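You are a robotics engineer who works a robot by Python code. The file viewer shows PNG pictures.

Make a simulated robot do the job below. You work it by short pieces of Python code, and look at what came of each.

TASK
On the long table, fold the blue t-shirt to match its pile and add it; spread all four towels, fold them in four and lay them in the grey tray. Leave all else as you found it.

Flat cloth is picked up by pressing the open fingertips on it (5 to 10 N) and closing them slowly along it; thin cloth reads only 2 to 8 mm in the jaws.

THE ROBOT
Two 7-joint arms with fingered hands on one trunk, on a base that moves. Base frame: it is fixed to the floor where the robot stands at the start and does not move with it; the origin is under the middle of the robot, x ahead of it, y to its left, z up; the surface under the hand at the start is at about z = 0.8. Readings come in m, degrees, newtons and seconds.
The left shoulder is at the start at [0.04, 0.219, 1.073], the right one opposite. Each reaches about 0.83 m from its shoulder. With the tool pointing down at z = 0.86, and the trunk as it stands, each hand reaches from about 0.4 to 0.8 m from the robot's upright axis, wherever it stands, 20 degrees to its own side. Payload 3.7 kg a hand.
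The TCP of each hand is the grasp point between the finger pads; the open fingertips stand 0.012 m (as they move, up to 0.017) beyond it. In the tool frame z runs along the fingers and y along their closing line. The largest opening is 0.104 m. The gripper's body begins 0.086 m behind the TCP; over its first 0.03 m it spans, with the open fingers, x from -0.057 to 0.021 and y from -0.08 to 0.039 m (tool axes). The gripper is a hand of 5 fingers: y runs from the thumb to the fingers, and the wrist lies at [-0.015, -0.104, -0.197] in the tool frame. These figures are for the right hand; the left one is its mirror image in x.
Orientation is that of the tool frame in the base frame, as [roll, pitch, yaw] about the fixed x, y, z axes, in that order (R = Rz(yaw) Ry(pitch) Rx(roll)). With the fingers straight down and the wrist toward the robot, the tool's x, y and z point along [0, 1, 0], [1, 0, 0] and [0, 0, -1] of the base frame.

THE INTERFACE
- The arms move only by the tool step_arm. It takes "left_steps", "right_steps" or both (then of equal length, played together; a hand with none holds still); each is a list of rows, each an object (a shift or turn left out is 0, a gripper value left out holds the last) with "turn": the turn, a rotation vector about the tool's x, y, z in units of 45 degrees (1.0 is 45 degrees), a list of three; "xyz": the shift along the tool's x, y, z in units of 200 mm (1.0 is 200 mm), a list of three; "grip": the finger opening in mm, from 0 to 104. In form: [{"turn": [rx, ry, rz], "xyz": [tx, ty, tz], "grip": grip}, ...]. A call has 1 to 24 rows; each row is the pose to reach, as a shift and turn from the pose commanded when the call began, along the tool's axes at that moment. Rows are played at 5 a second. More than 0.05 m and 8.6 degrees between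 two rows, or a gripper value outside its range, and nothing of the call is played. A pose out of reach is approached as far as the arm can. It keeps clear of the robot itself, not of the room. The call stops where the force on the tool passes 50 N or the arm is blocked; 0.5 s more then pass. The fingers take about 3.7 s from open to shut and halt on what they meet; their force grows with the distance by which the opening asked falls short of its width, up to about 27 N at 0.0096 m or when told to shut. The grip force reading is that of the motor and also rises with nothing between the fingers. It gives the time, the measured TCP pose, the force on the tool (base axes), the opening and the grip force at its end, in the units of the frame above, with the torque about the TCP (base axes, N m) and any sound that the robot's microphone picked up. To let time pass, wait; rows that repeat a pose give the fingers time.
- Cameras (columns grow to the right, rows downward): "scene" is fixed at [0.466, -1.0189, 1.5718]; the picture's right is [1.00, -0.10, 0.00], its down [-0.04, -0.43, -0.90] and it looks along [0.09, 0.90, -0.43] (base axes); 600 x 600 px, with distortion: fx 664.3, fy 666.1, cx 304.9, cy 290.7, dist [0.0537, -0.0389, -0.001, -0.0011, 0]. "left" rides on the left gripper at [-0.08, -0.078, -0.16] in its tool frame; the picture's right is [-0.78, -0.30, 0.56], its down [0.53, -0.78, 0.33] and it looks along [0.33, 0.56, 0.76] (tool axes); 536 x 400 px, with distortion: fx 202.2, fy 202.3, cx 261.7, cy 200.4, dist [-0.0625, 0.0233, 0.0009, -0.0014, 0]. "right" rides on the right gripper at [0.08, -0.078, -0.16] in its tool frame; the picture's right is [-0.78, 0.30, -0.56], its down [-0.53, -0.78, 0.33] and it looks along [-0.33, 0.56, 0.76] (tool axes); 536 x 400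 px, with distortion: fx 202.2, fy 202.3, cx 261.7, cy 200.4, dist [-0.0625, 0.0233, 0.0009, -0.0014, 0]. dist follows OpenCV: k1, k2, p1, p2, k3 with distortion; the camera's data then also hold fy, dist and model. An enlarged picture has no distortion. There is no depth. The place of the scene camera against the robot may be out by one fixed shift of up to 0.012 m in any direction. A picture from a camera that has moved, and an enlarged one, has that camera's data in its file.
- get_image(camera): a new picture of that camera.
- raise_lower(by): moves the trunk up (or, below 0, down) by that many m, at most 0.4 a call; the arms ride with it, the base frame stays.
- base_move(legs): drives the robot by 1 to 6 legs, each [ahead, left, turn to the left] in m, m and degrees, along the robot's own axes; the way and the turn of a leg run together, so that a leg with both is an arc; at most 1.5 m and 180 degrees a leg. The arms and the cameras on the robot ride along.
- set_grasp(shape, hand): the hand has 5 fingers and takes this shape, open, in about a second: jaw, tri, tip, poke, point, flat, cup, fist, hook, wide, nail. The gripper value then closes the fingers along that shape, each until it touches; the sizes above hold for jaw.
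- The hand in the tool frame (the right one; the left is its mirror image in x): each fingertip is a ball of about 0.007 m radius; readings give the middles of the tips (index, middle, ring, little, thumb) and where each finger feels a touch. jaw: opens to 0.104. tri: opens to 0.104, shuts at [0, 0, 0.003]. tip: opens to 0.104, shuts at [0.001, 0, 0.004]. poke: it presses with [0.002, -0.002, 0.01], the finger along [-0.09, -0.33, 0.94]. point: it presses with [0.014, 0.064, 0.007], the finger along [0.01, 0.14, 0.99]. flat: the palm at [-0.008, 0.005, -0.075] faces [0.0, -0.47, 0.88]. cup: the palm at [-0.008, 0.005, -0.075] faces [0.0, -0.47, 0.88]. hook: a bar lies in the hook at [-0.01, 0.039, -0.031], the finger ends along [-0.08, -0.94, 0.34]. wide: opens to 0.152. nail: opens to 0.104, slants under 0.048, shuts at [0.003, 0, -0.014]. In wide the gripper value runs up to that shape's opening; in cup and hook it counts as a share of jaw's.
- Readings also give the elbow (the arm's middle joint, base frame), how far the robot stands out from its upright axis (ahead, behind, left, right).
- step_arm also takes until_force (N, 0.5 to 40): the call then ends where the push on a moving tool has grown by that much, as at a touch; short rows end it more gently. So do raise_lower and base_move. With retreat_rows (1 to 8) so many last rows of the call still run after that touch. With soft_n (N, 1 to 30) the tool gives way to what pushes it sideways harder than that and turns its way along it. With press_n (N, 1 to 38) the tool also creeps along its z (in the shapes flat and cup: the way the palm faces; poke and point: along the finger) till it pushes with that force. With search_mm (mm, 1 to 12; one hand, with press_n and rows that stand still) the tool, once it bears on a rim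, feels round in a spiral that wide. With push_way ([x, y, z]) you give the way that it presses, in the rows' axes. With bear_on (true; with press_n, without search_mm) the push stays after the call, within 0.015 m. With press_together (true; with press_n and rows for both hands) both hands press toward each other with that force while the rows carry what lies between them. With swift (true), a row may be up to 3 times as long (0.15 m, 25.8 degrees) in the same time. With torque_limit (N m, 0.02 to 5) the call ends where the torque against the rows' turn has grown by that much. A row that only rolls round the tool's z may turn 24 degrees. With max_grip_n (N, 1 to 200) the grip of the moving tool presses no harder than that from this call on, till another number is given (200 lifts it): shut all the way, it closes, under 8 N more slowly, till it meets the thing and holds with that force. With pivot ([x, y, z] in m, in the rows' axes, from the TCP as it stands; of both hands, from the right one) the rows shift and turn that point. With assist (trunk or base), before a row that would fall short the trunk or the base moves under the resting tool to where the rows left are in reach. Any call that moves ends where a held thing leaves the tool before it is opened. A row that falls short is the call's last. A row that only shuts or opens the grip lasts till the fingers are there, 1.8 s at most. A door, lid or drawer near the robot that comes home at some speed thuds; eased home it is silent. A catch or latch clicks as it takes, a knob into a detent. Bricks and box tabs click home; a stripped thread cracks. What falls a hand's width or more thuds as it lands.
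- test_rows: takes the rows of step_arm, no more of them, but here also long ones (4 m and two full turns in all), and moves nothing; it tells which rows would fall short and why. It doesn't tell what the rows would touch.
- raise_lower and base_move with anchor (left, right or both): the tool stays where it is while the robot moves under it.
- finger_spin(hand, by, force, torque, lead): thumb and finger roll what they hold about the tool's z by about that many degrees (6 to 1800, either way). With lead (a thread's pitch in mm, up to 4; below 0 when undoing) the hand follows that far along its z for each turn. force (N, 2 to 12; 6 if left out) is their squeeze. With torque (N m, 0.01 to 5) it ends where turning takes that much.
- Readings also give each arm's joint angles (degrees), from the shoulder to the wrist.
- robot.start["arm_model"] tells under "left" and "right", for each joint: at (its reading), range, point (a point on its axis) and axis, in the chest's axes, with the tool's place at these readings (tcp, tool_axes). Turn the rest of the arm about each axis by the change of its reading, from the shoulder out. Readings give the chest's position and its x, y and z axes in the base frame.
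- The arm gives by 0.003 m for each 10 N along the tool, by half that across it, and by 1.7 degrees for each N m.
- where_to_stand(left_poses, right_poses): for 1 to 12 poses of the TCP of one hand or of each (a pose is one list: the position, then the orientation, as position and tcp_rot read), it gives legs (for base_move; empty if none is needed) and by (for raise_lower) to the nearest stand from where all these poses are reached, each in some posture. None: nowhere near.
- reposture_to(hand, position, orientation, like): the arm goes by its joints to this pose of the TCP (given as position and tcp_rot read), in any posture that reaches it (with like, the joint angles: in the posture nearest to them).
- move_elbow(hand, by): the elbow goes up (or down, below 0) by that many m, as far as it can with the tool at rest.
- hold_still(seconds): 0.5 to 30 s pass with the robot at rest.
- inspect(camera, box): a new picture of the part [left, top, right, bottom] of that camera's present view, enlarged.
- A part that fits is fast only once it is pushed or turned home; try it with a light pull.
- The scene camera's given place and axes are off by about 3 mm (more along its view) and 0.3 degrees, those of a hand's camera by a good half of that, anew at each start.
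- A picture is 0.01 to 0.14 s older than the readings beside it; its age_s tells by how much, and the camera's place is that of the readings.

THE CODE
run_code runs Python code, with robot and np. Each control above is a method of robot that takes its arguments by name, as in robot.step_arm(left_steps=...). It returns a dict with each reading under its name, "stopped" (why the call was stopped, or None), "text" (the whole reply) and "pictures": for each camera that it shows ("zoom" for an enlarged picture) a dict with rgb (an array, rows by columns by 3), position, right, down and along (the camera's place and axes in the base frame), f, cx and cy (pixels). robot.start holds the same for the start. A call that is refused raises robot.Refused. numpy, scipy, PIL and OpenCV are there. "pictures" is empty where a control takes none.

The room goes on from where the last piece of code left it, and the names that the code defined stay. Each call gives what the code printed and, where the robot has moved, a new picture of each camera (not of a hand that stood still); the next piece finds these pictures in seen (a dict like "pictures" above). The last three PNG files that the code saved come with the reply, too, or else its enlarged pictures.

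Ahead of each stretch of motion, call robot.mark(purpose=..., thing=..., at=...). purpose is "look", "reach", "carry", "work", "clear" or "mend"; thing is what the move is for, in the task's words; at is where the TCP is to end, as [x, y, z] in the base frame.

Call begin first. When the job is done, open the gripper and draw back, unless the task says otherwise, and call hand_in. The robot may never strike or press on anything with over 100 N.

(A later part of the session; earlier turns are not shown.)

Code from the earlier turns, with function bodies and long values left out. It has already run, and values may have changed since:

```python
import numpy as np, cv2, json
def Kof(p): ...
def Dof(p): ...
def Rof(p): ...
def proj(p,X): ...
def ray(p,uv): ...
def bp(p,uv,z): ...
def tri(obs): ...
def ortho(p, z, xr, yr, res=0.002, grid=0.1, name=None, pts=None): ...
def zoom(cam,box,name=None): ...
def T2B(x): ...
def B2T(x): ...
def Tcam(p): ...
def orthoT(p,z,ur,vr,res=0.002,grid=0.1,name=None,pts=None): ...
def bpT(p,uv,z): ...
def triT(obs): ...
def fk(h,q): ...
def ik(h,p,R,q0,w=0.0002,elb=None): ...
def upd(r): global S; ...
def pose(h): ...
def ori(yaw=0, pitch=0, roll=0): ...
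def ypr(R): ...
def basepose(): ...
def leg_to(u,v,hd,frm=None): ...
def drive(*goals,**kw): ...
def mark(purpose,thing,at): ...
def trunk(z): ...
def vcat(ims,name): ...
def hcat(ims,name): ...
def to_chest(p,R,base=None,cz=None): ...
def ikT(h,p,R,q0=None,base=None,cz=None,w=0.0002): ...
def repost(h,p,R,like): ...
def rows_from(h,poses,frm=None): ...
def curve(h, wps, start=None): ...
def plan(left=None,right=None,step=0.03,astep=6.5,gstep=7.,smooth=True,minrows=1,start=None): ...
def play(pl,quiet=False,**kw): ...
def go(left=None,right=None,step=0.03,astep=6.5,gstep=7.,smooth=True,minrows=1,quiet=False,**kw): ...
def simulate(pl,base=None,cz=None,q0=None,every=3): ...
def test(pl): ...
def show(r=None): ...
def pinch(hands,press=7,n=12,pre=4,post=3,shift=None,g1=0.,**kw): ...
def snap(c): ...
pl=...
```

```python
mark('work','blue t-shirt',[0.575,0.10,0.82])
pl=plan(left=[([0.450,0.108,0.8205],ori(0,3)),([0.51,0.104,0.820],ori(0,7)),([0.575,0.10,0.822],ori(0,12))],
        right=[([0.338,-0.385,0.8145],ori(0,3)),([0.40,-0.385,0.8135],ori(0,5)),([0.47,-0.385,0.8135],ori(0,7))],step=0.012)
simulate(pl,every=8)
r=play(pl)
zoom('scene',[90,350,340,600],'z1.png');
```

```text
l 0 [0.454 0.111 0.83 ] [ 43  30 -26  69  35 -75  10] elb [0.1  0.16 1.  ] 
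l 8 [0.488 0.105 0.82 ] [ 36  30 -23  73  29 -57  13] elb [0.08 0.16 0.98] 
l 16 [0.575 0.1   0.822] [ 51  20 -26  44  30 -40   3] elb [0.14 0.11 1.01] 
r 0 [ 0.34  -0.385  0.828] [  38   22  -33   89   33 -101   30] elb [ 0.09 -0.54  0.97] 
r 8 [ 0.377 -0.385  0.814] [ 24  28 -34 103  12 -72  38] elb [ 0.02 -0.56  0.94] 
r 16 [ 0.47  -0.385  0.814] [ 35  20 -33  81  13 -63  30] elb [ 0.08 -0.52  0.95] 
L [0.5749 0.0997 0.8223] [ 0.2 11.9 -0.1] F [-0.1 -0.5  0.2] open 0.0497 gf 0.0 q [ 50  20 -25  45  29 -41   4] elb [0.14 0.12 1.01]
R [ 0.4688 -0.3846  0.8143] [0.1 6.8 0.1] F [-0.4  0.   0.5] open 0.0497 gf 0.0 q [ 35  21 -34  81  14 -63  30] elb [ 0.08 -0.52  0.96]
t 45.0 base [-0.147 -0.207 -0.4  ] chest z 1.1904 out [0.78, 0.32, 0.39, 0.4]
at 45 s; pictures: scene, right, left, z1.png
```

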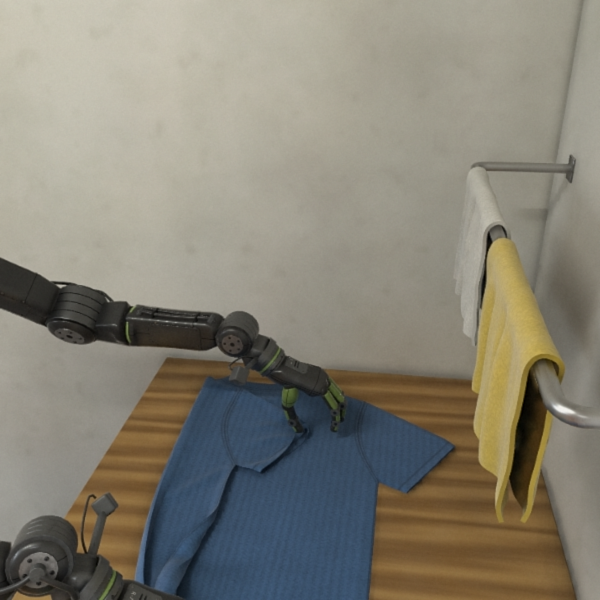

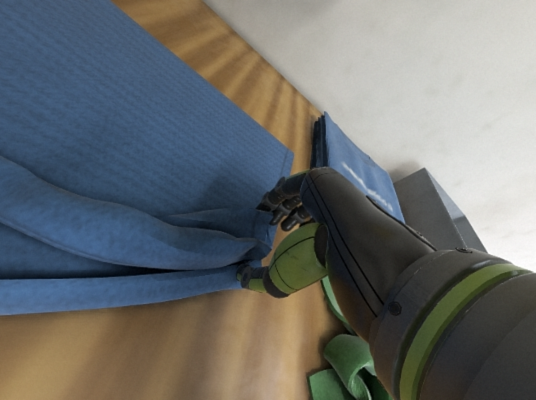

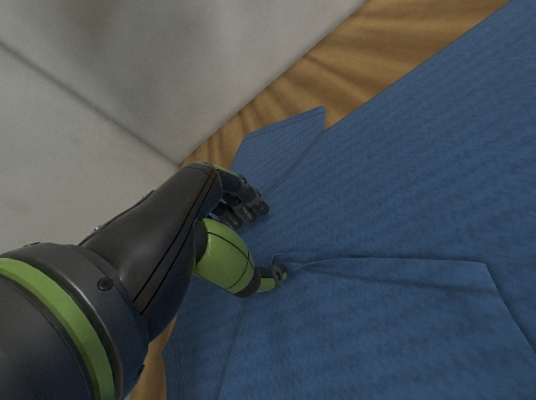

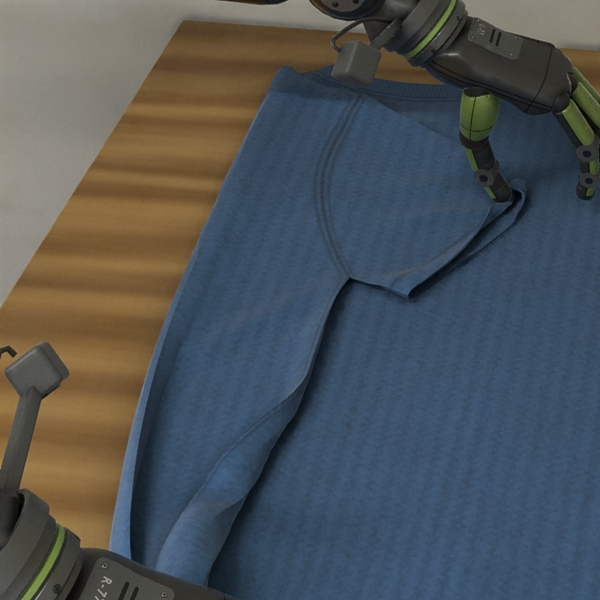

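```python
mark('mend','blue t-shirt',[0.42,-0.385,0.91])
r=go(left=[([0.583,0.10,0.85],ori(0,12)),([0.56,0.10,0.92],ori(0,8))],right=[([0.462,-0.385,0.85],ori(0,5)),([0.42,-0.385,0.91],ori(0,0))],step=0.02)
zoom('scene',[90,350,340,600],'z1.png');zoom('right',[100,130,300,330],'z2.png');
hcat([orthoT(snap('scene'),0.804,(0.15,0.9),(-0.35,0.4),0.0012,grid=0.05),orthoT(snap('right'),0.795,(0.15,0.9),(-0.5,0.0),0.0012,grid=0.05)],'a.png')
```

```text
L [0.5594 0.1001 0.9201] [-0.   8.   0.1] F [ 0.4 -0.4 -0.4] open 0.0497 gf 0.1 q [ 54  25 -24  60  30 -62   8] elb [0.14 0.14 1.03]
R [ 0.4207 -0.3856  0.9095] [-0.1  0.5 -0.4] F [ 0.2  0.  -0.2] open 0.0504 gf 0.1 q [ 40  24 -31  98  22 -88  31] elb [ 0.09 -0.55  0.98]
t 46.6 base [-0.147 -0.207 -0.4  ] chest z 1.1904 out [0.77, 0.32, 0.42, 0.41]
at 47 s; pictures: scene, right, left, z1.png, z2.png, a.png
```

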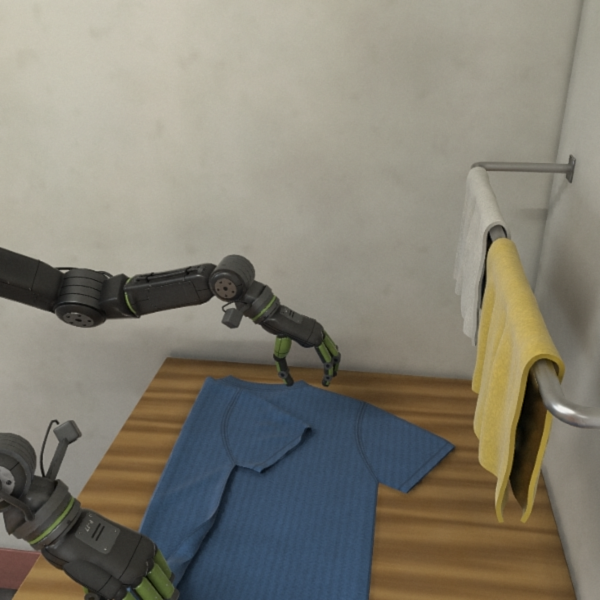

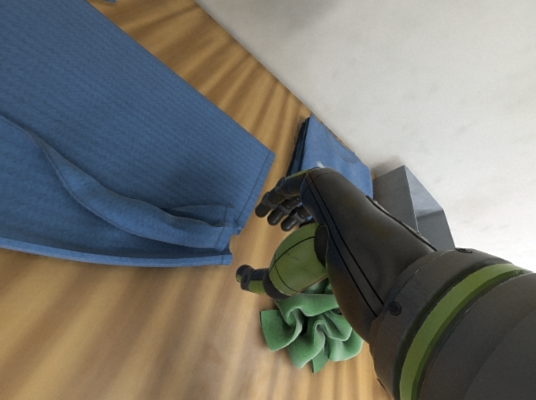

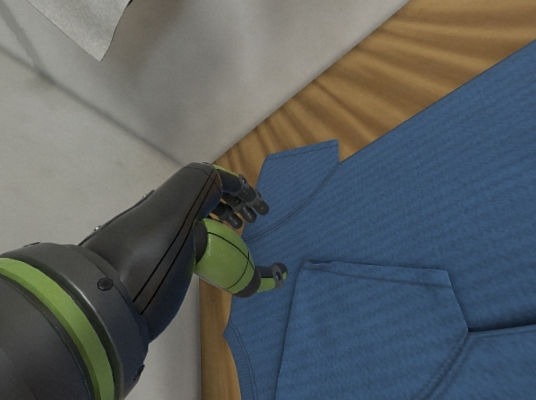

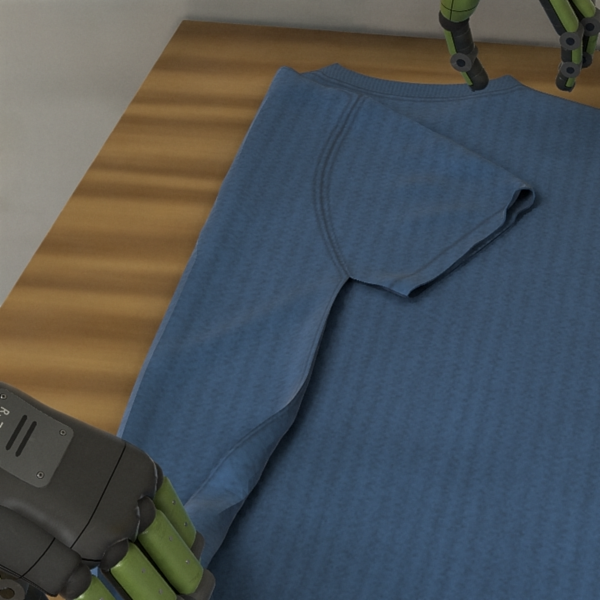

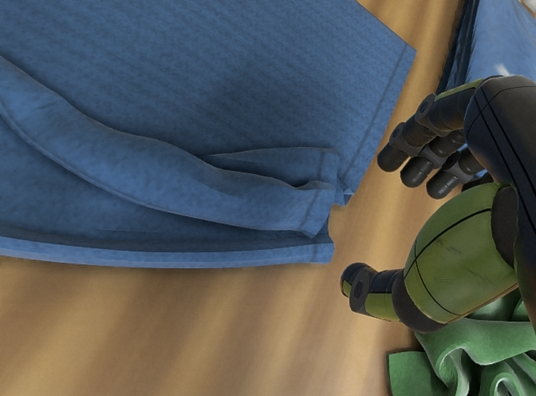

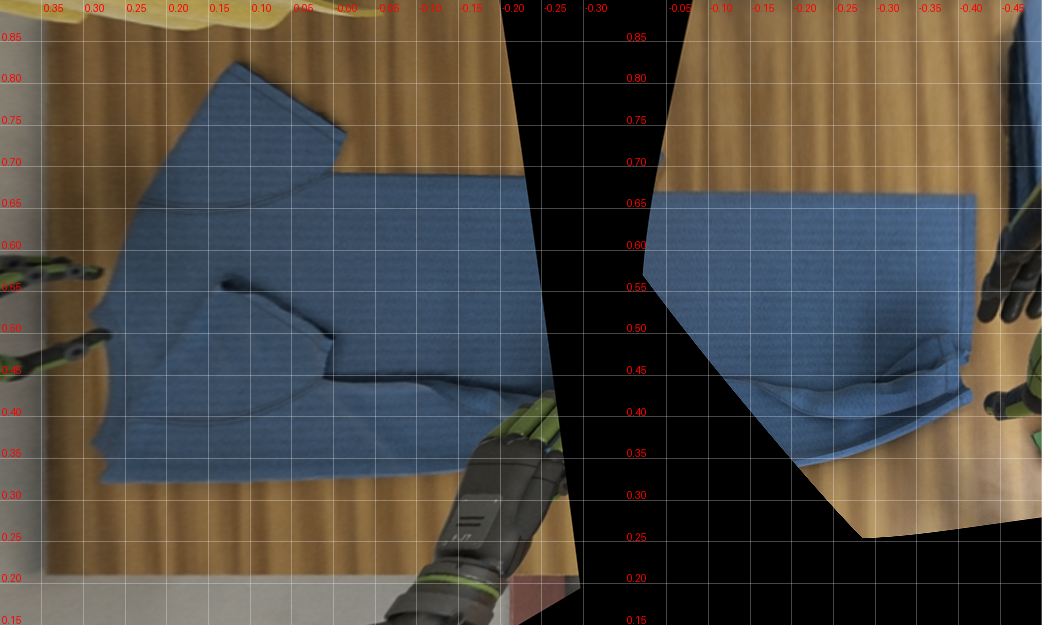

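```python
mark('mend','blue t-shirt',[0.31,-0.385,0.823])
r=go(right=[([0.412,-0.385,0.86],ori(0,-18)),([0.409,-0.385,0.828],ori(0,-20))],step=0.015,quiet=True)
def pressrows(h,dT,n,pre=3):
    p,R=pose(h); rows=[{'xyz':[0,0,0]} for _ in range(pre)]
    for i in range(1,n+1): rows.append({'xyz':[float(x) for x in R.T@np.array(dT)*i/n/0.2]})
    return rows,[float(x) for x in R.T@np.array([0,0,-1.])]
rows,pw=pressrows('right',[-0.085,0,0],10,4)
r=upd(robot.step_arm(right_steps=rows,press_n=4,push_way=pw));show(r)
zoom('right',[100,130,300,330],'z2.png');
hcat([orthoT(snap('scene'),0.804,(0.15,0.9),(-0.35,0.4),0.0012,grid=0.05),orthoT(snap('right'),0.795,(0.15,0.9),(-0.5,0.0),0.0012,grid=0.05)],'a.png')
```

```text
L [0.5592 0.1002 0.9196] [-0.   8.   0.1] F [ 0.1  0.1 -0.3] open 0.0497 gf 0.0 q [ 54  25 -24  60  30 -62   8] elb [0.14 0.14 1.04]
R [ 0.3245 -0.3836  0.8196] [  0.3 -19.8   0.2] F [2.1 1.3 5.5] open 0.0504 gf 0.1 q [ 31  25 -32  99  29 -97  32] elb [ 0.05 -0.55  0.95]
t 51.7 base [-0.147 -0.207 -0.4  ] chest z 1.1904 out [0.77, 0.32, 0.42, 0.42]
at 52 s; pictures: scene, right, z2.png, a.png
```

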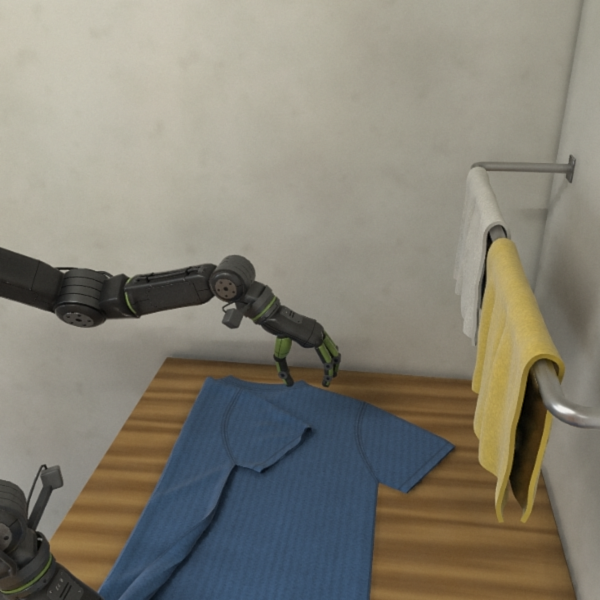

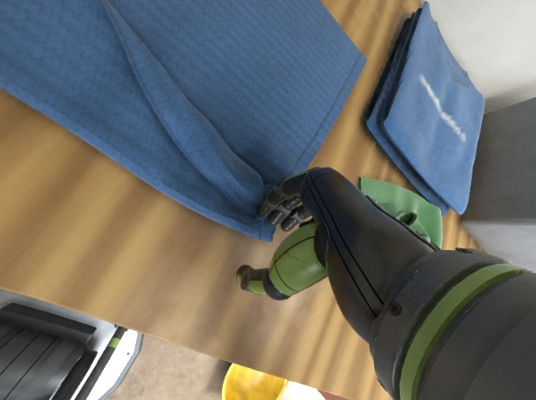

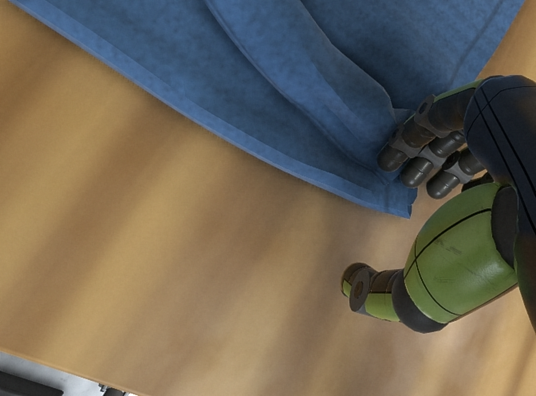

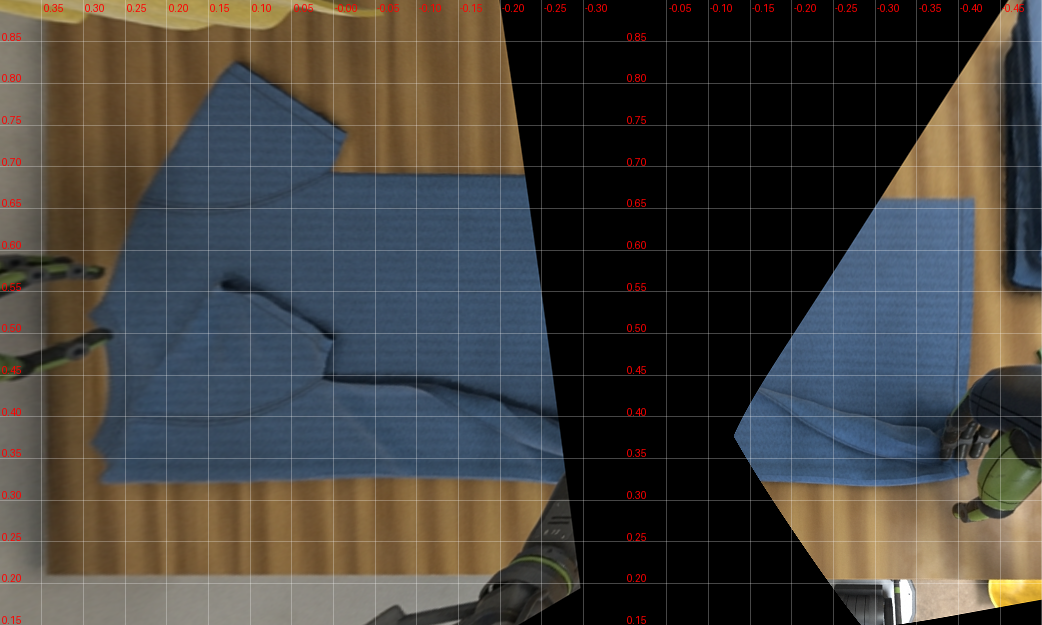

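```python
rows,pw=pressrows('right',[-0.012,0,0],3,0)
r=upd(robot.step_arm(right_steps=rows,press_n=4,push_way=pw))
r=go(right=[([0.308,-0.383,0.85],ori(0,-18)),([0.33,-0.33,0.90],ori(0,-8))],step=0.02)
zoom('right',[100,100,340,340],'z2.png');
hcat([orthoT(snap('scene'),0.804,(0.15,0.9),(-0.35,0.4),0.0012,grid=0.05),orthoT(snap('right'),0.795,(0.15,0.9),(-0.5,0.0),0.0012,grid=0.05)],'a.png')
```

```text
L [0.5595 0.0998 0.9196] [-0.   8.   0.1] F [-0.   0.2 -0.1] open 0.0497 gf 0.0 q [ 54  25 -24  60  30 -62   8] elb [0.14 0.14 1.03]
R [ 0.3299 -0.3298  0.8976] [-0.2 -8.4 -0.1] F [ 0.4  0.3 -0.2] open 0.05 gf 0.1 q [  36   20  -35  111   21 -104   40] elb [ 0.08 -0.52  0.96]
t 54.5 base [-0.147 -0.207 -0.4  ] chest z 1.1904 out [0.77, 0.32, 0.42, 0.39]
at 55 s; pictures: scene, right, z2.png, a.png
```

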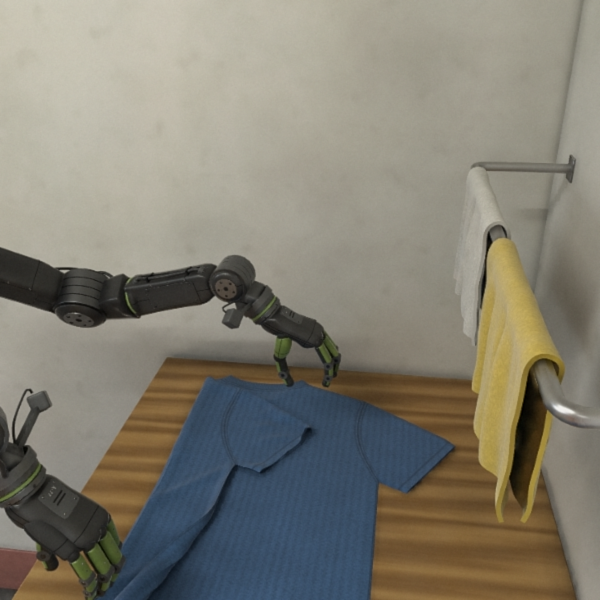

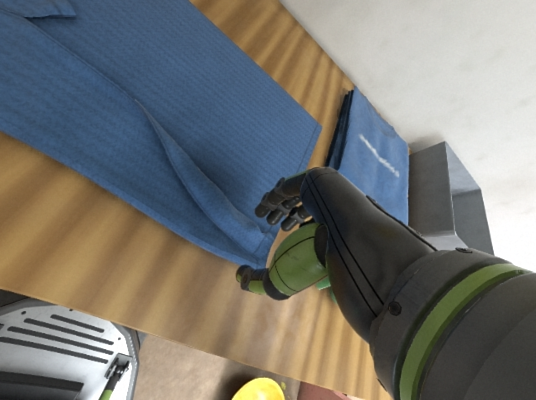

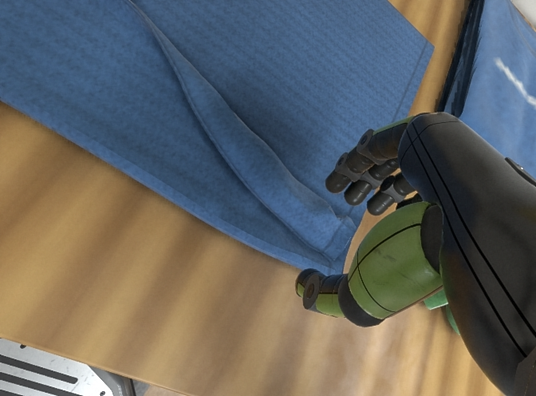

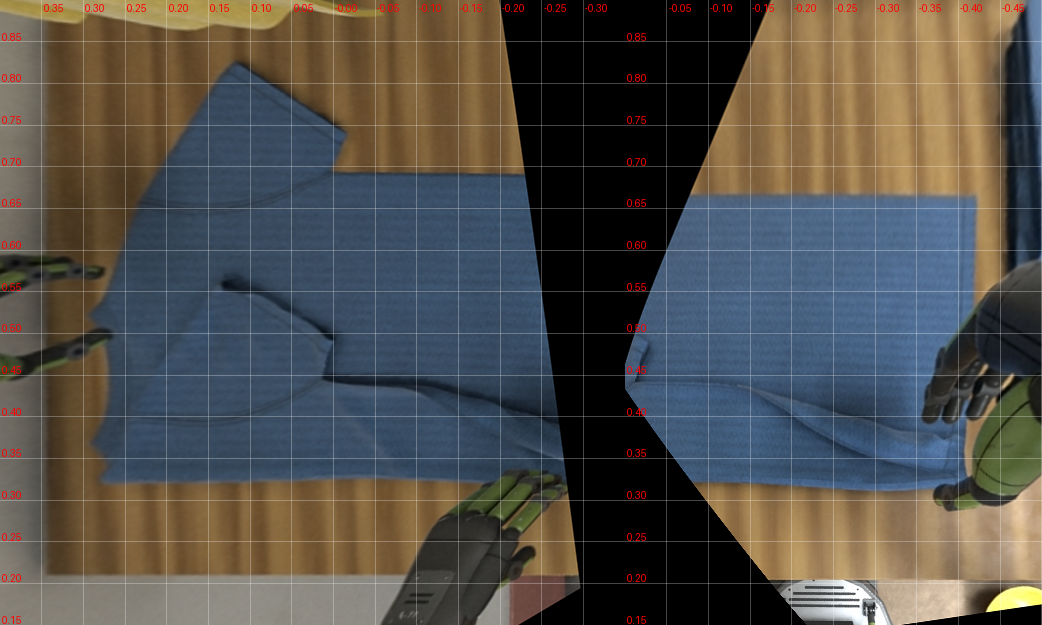

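```python
mark('mend','blue t-shirt',[0.48,-0.39,0.83])
def thumb_at(h,u,v,zb,R,g):
    tip=np.array([0,-(g/2000+0.0075),0.0035]); return np.array([u,v,zb+0.007])-R@tip
Rr=ori(0,25)
pl=plan(right=[(thumb_at('right',0.345,-0.245,0.84,ori(0,18),70),ori(0,18),70),(thumb_at('right',0.358,-0.21,0.803,Rr,70),Rr,70),(thumb_at('right',0.40,-0.28,0.802,Rr,70),),(thumb_at('right',0.425,-0.345,0.802,Rr,70),),(thumb_at('right',0.445,-0.39,0.803,Rr,70),),(thumb_at('right',0.465,-0.40,0.85,ori(0,20),70),ori(0,20))],step=0.014)
r=play(pl)
zoom('right',[100,100,340,340],'z2.png');
hcat([orthoT(snap('scene'),0.804,(0.15,0.9),(-0.35,0.4),0.0012,grid=0.05),orthoT(snap('right'),0.795,(0.15,0.9),(-0.5,0.0),0.0012,grid=0.05)],'a.png')
```

```text
L [0.5596 0.0999 0.9195] [-0.   8.   0.1] F [ 0.2 -0.1 -0.1] open 0.0497 gf 0.0 q [ 54  25 -24  60  30 -62   8] elb [0.14 0.14 1.04]
R [ 0.5035 -0.3993  0.875 ] [-0.1 20.3 -0.1] F [ 0.1 -0.3 -0.1] open 0.0689 gf 0.1 q [ 43  30 -46  86  11 -54  46] elb [ 0.09 -0.57  0.99]
t 62.0 base [-0.147 -0.207 -0.4  ] chest z 1.1905 out [0.77, 0.32, 0.42, 0.45]
at 62 s; pictures: scene, right, z2.png, a.png
```

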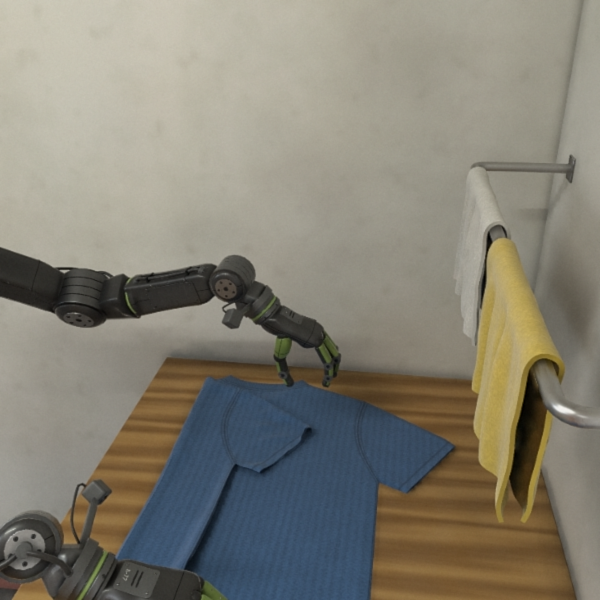

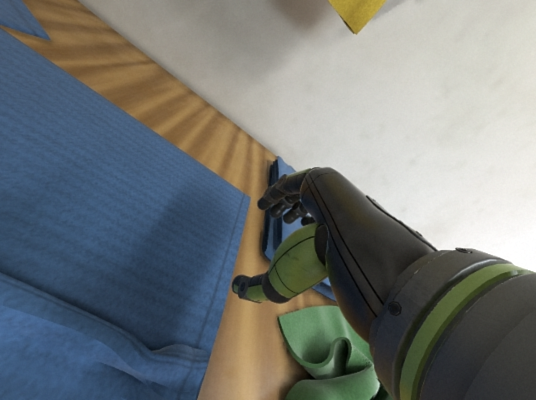

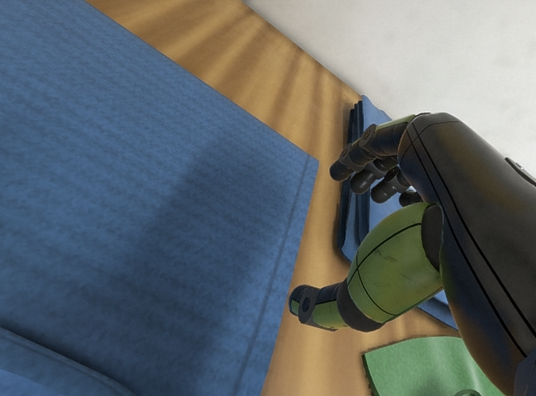

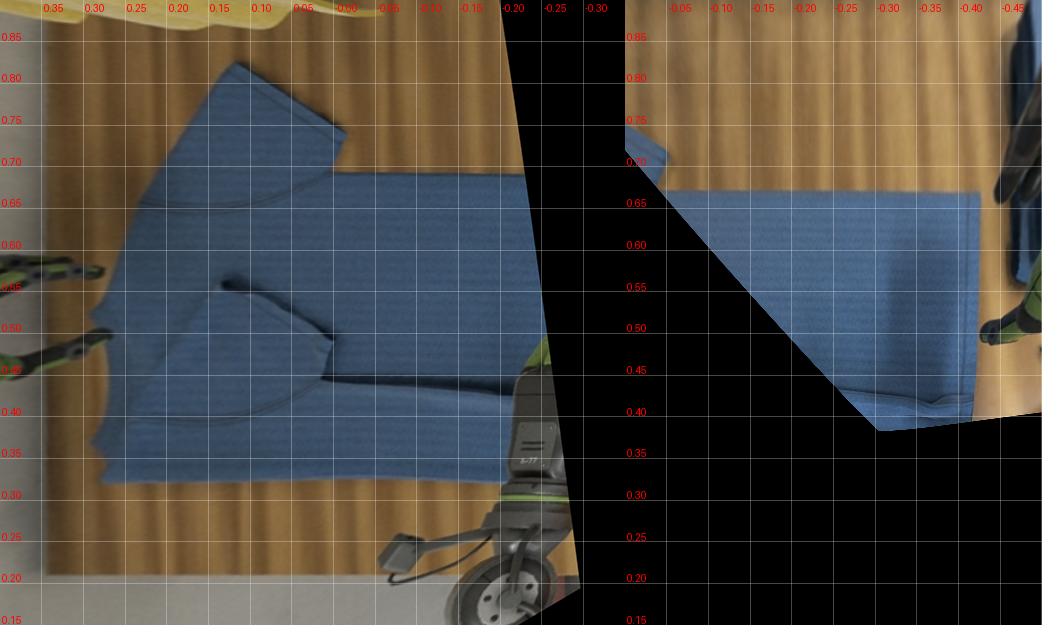

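```python
zoom('right',[20,270,230,400],'z1.png');zoom('scene',[100,420,280,600],'z2.png');
```

```text
at 62 s; pictures: z1.png, z2.png
```

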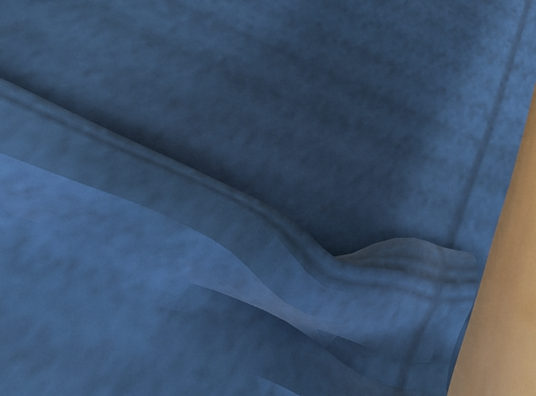

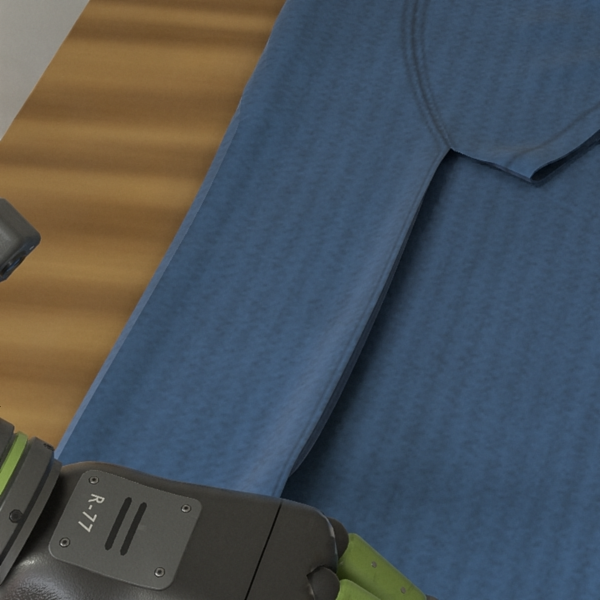

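```python
mark('reach','blue t-shirt',[0.783,0.106,0.812])
r=drive((0.095,-0.205,0))
r=go(left=[([0.775,0.106,0.865],ori(),30)],right=[([0.66,-0.395,0.86],ori(),30)],step=0.02)
hcat([orthoT(snap('left'),0.801,(0.55,0.95),(-0.1,0.3),0.0008,grid=0.05),orthoT(snap('right'),0.794,(0.45,0.85),(-0.55,-0.15),0.0008,grid=0.05)],'a.png')
```

```text
L [0.7988 0.1071 0.9198] [0.4 8.  0.1] F [ 0.1  0.1 -0.1] open 0.0497 gf 0.1 q [ 54  25 -24  60  30 -62   8] elb [0.38 0.14 1.03]
R [ 0.7465 -0.3927  0.8755] [ 0.4 20.3 -0.1] F [-0.  -0.2 -0.2] open 0.0689 gf 0.0 q [ 42  30 -46  86  11 -54  46] elb [ 0.33 -0.57  0.99]
t 64.7 base [ 0.09  -0.201  0.1  ] chest z 1.1905 out [0.77, 0.32, 0.42, 0.45]
L [0.7748 0.1055 0.8645] [ 0.   0.1 -0.1] F [ 0.1  0.1 -0.1] open 0.0283 gf 0.1 q [ 52  24 -25  56  31 -64   6] elb [0.38 0.14 1.03]
R [ 0.6598 -0.3945  0.8599] [ 0.1 -0.1 -0. ] F [ 0.   0.4 -0.5] open 0.0311 gf 6.0 q [ 43  34 -46  96  29 -75  42] elb [ 0.33 -0.59  1.  ]
t 66.3 base [ 0.09  -0.201  0.1  ] chest z 1.1905 out [0.74, 0.32, 0.41, 0.46]
at 66 s; pictures: scene, right, left, a.png
```

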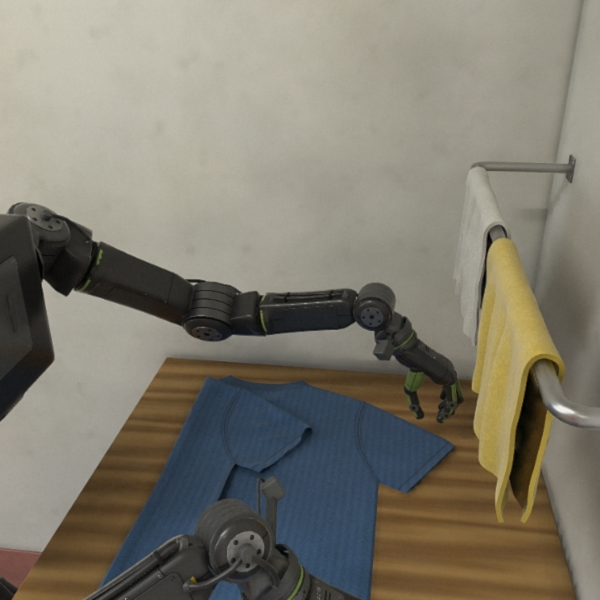

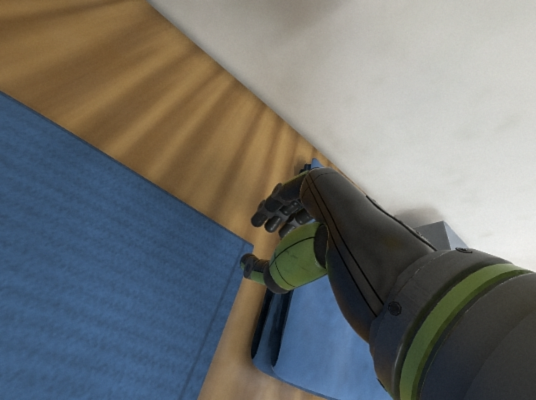

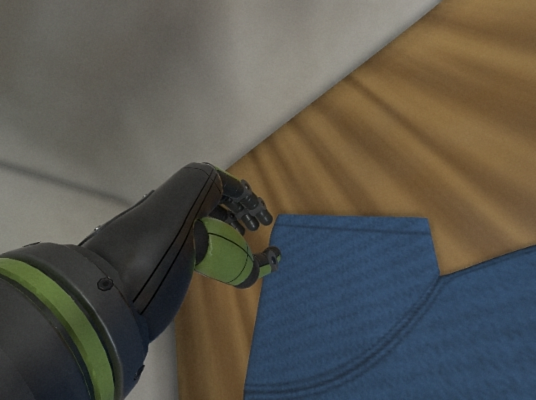

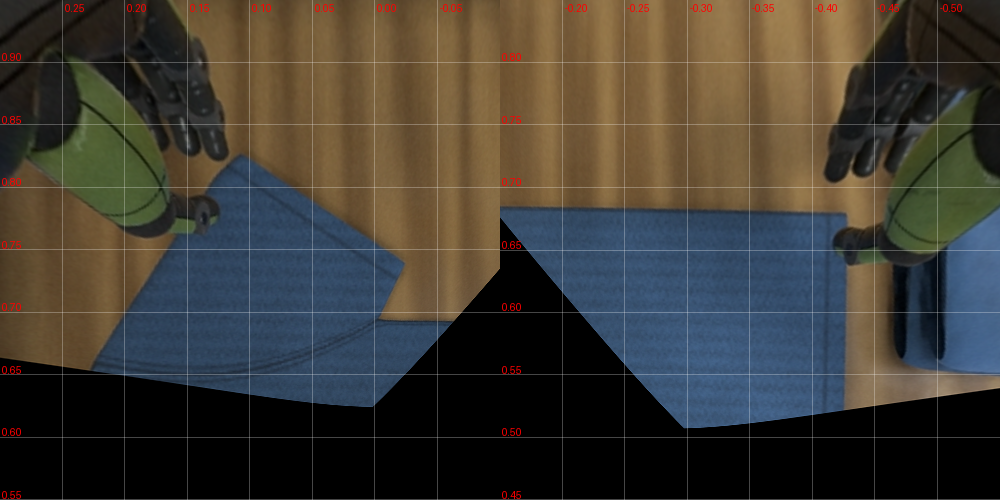

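```python
r=go(left=[([0.787,0.097,0.83],),([0.787,0.097,0.814],)],right=[([0.652,-0.405,0.823],),([0.652,-0.405,0.807],)],step=0.012,quiet=True)
r=pinch(['left','right'],n=8,pre=4,post=3,shift={'left':-0.012,'right':-0.012})
zoom('scene',[380,380,480,480],'z1.png');zoom('left',[200,190,340,320],'z2.png');zoom('right',[190,180,330,310],'z3.png');
```

```text
STOPPED: stopped in row 15 (left hand): the held thing left the tool; the commanded pose is now the measured one
  | left_mean force: [0.72, -0.7, 7.12]
  | right_mean force: [1.05, 0.49, 7.84]
L [0.7782 0.097  0.8102] [ 0.   0.8 -0.5] F [ 0.2 -0.8  5. ] open 0.0 gf 6.1 q [ 50  20 -26  47  30 -54   4] elb [0.38 0.12 1.01]
R [ 0.6411 -0.4039  0.8042] [0.2 0.4 0.4] F [0.1 0.7 1.8] open 0.0032 gf 27.4 q [ 35  36 -46  95  24 -67  43] elb [ 0.3  -0.59  0.98]
t 71.5 base [ 0.09  -0.201  0.1  ] chest z 1.1906 out [0.73, 0.32, 0.39, 0.47]
at 72 s; pictures: scene, right, left, z1.png, z2.png, z3.png
```

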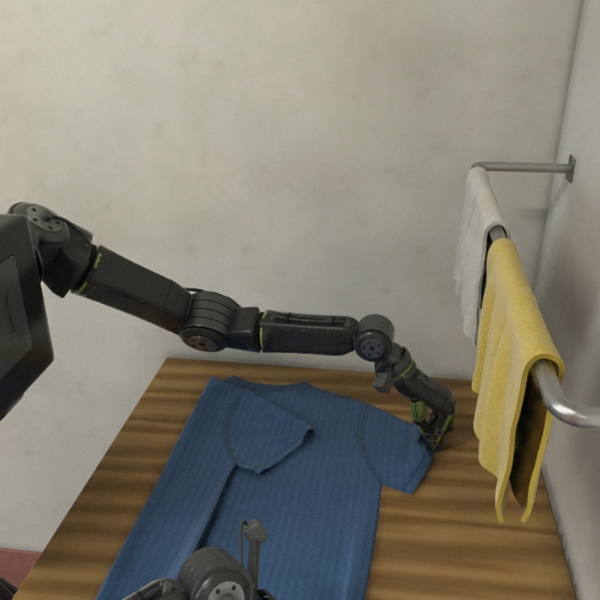

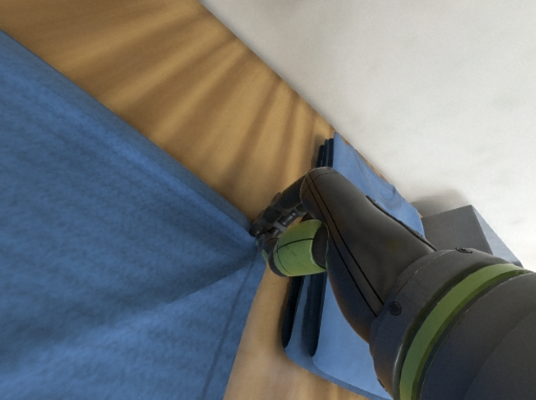

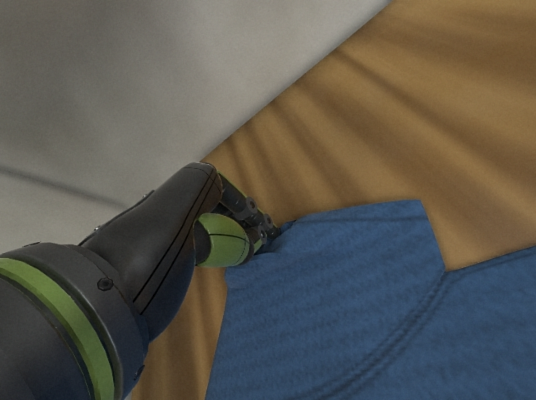

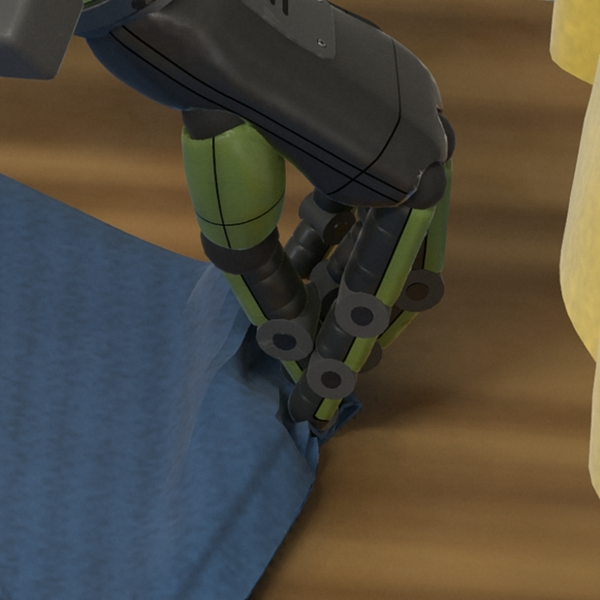

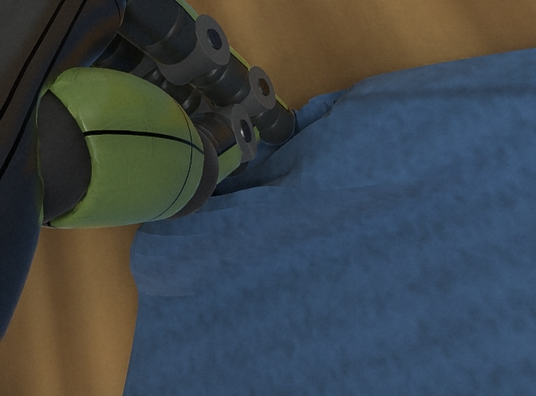

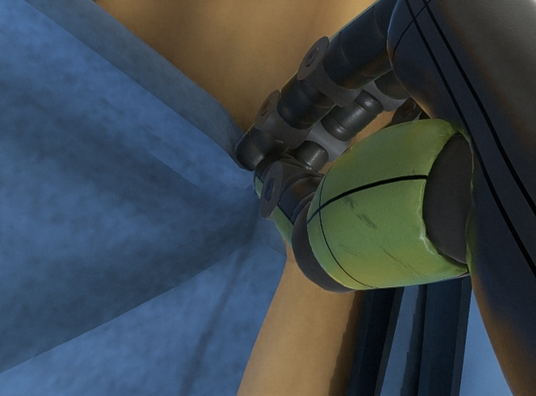

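```python
mark('mend','blue t-shirt',[0.775,0.097,0.812])
r=go(left=[([0.778,0.097,0.83],ori(),8),([0.775,0.097,0.84],ori(),50)],step=0.012)
zoom('scene',[380,380,480,480],'z1.png')
hcat([orthoT(snap('left'),0.801,(0.55,0.95),(-0.1,0.3),0.0008,grid=0.05),orthoT(snap('scene'),0.804,(0.25,0.9),(-0.35,0.4),0.0013,grid=0.05)],'a.png')
```

```text
L [0.774  0.0975 0.8367] [-0.   0.1 -0. ] F [ 0.1  0.  -0.2] open 0.0486 gf 0.0 q [ 51  22 -25  53  30 -60   6] elb [0.37 0.13 1.02]
R [ 0.6413 -0.4037  0.8044] [0.2 0.4 0.3] F [-0.5  1.4  3.2] open 0.0021 gf 26.7 q [ 35  36 -46  95  24 -68  43] elb [ 0.3  -0.59  0.98]
t 74.3 base [ 0.09  -0.201  0.1  ] chest z 1.1904 out [0.75, 0.32, 0.4, 0.47]
at 74 s; pictures: scene, left, z1.png, a.png
```

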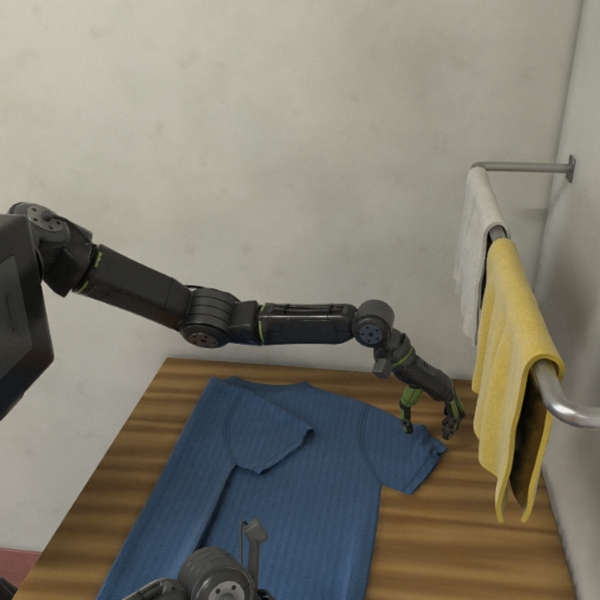

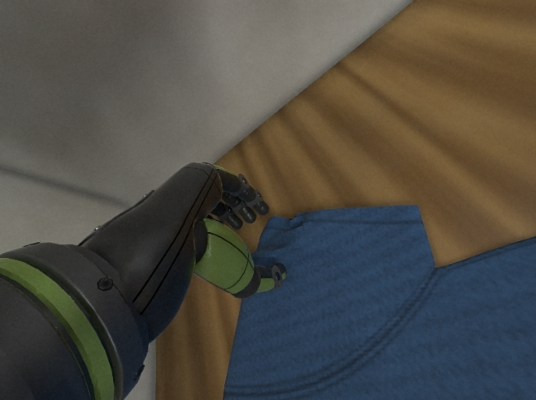

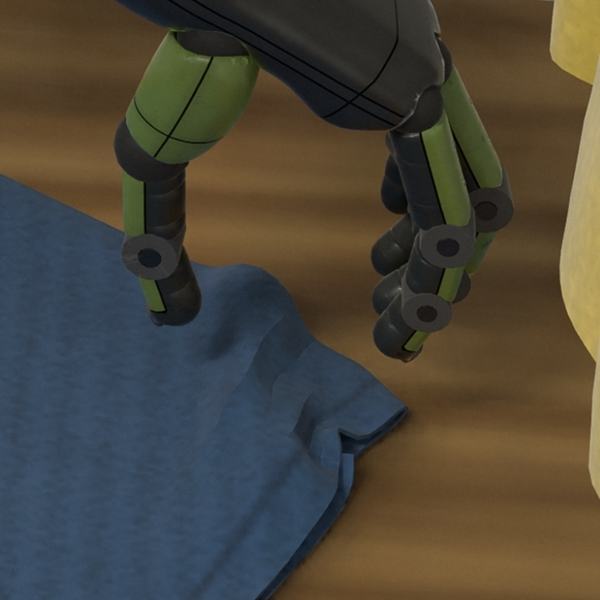

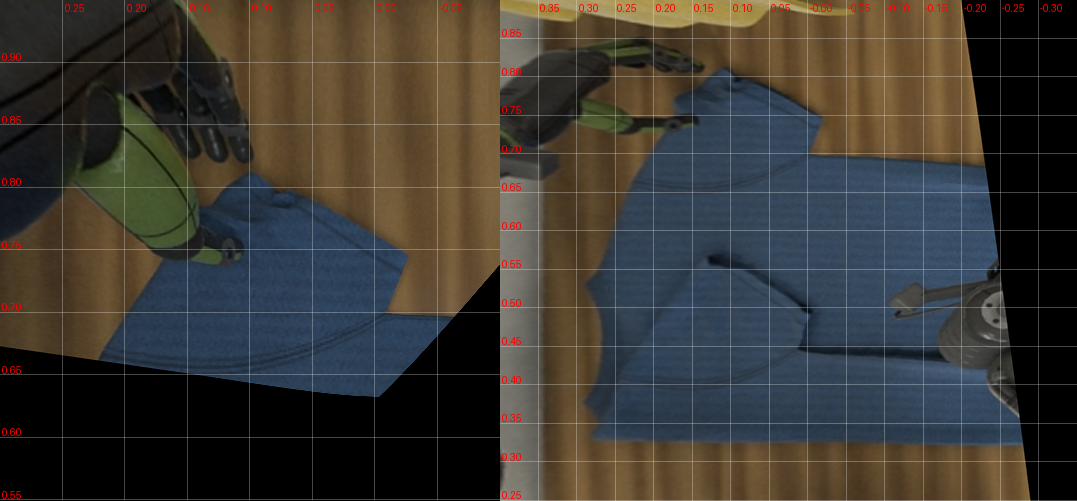

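```python
mark('reach','blue t-shirt',[0.767,0.094,0.812])
r=go(left=[([0.767,0.094,0.815],)],step=0.01,quiet=True)
r=pinch(['left'],n=11,pre=4,post=3,shift={'left':-0.012})
zoom('scene',[380,380,480,480],'z1.png');zoom('right',[220,200,300,280],'z3.png');
```

```text
| left_mean force: [0.81, 0.38, 7.74]
  | right_mean force: [0.17, 1.21, 2.64]
L [0.7562 0.0907 0.8101] [-0.2  0.4 -0.1] F [-0.3 -1.5  8.1] open 0.0053 gf 26.6 q [ 46  22 -25  57  29 -58   8] elb [0.36 0.13 1.  ]
R [ 0.6406 -0.4045  0.8044] [0.2 0.5 0.4] F [0.  1.6 2.4] open 0.0021 gf 27.0 q [ 35  36 -46  95  24 -67  43] elb [ 0.3  -0.59  0.98]
t 79.5 base [ 0.09  -0.201  0.1  ] chest z 1.1907 out [0.71, 0.32, 0.4, 0.47]
at 80 s; pictures: scene, left, z1.png, z3.png
```

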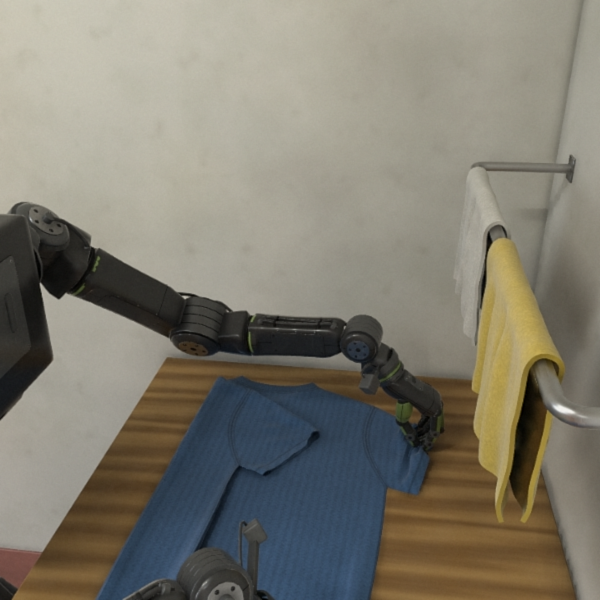

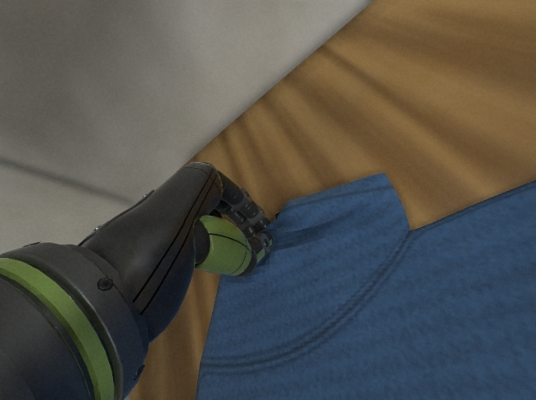

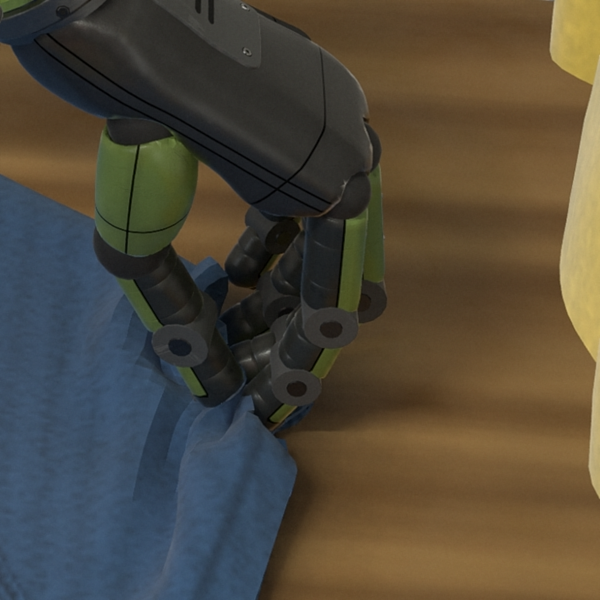

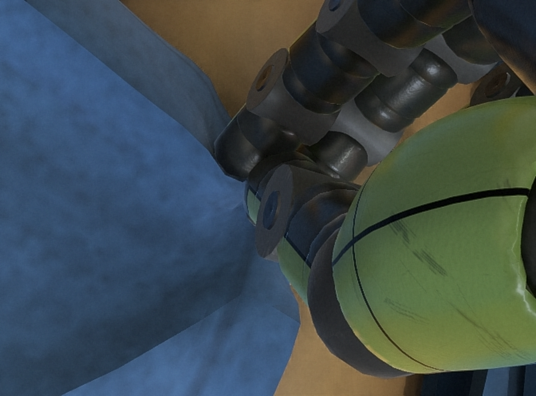

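```python
mark('work','blue t-shirt',[0.44,0.10,0.835])
r=go(left=[([0.745,0.091,0.835],ori()),([0.715,0.092,0.875],ori())],right=[([0.634,-0.404,0.825],ori()),([0.62,-0.404,0.85],ori())],step=0.015)
zoom('right',[190,180,330,310],'z3.png')
orthoT(snap('scene'),0.804,(0.25,0.9),(-0.35,0.4),0.001,grid=0.05,name='a.png');
```

```text
L [0.7143 0.0948 0.8691] [ 0.1 -0.7  0.5] F [ 0.1 -0.2 -0.3] open 0.0014 gf 26.7 q [ 41  29 -23  78  29 -73  14] elb [0.33 0.16 0.99]
R [ 0.621  -0.4037  0.8482] [ 0.2 -0.2 -0.3] F [-0.1  0.6 -0.3] open 0.0018 gf 27.0 q [ 36  39 -44 104  27 -76  44] elb [ 0.3  -0.61  0.99]
t 81.4 base [ 0.09  -0.201  0.1  ] chest z 1.1906 out [0.67, 0.32, 0.44, 0.48]
at 82 s; pictures: scene, right, left, z3.png, a.png
```

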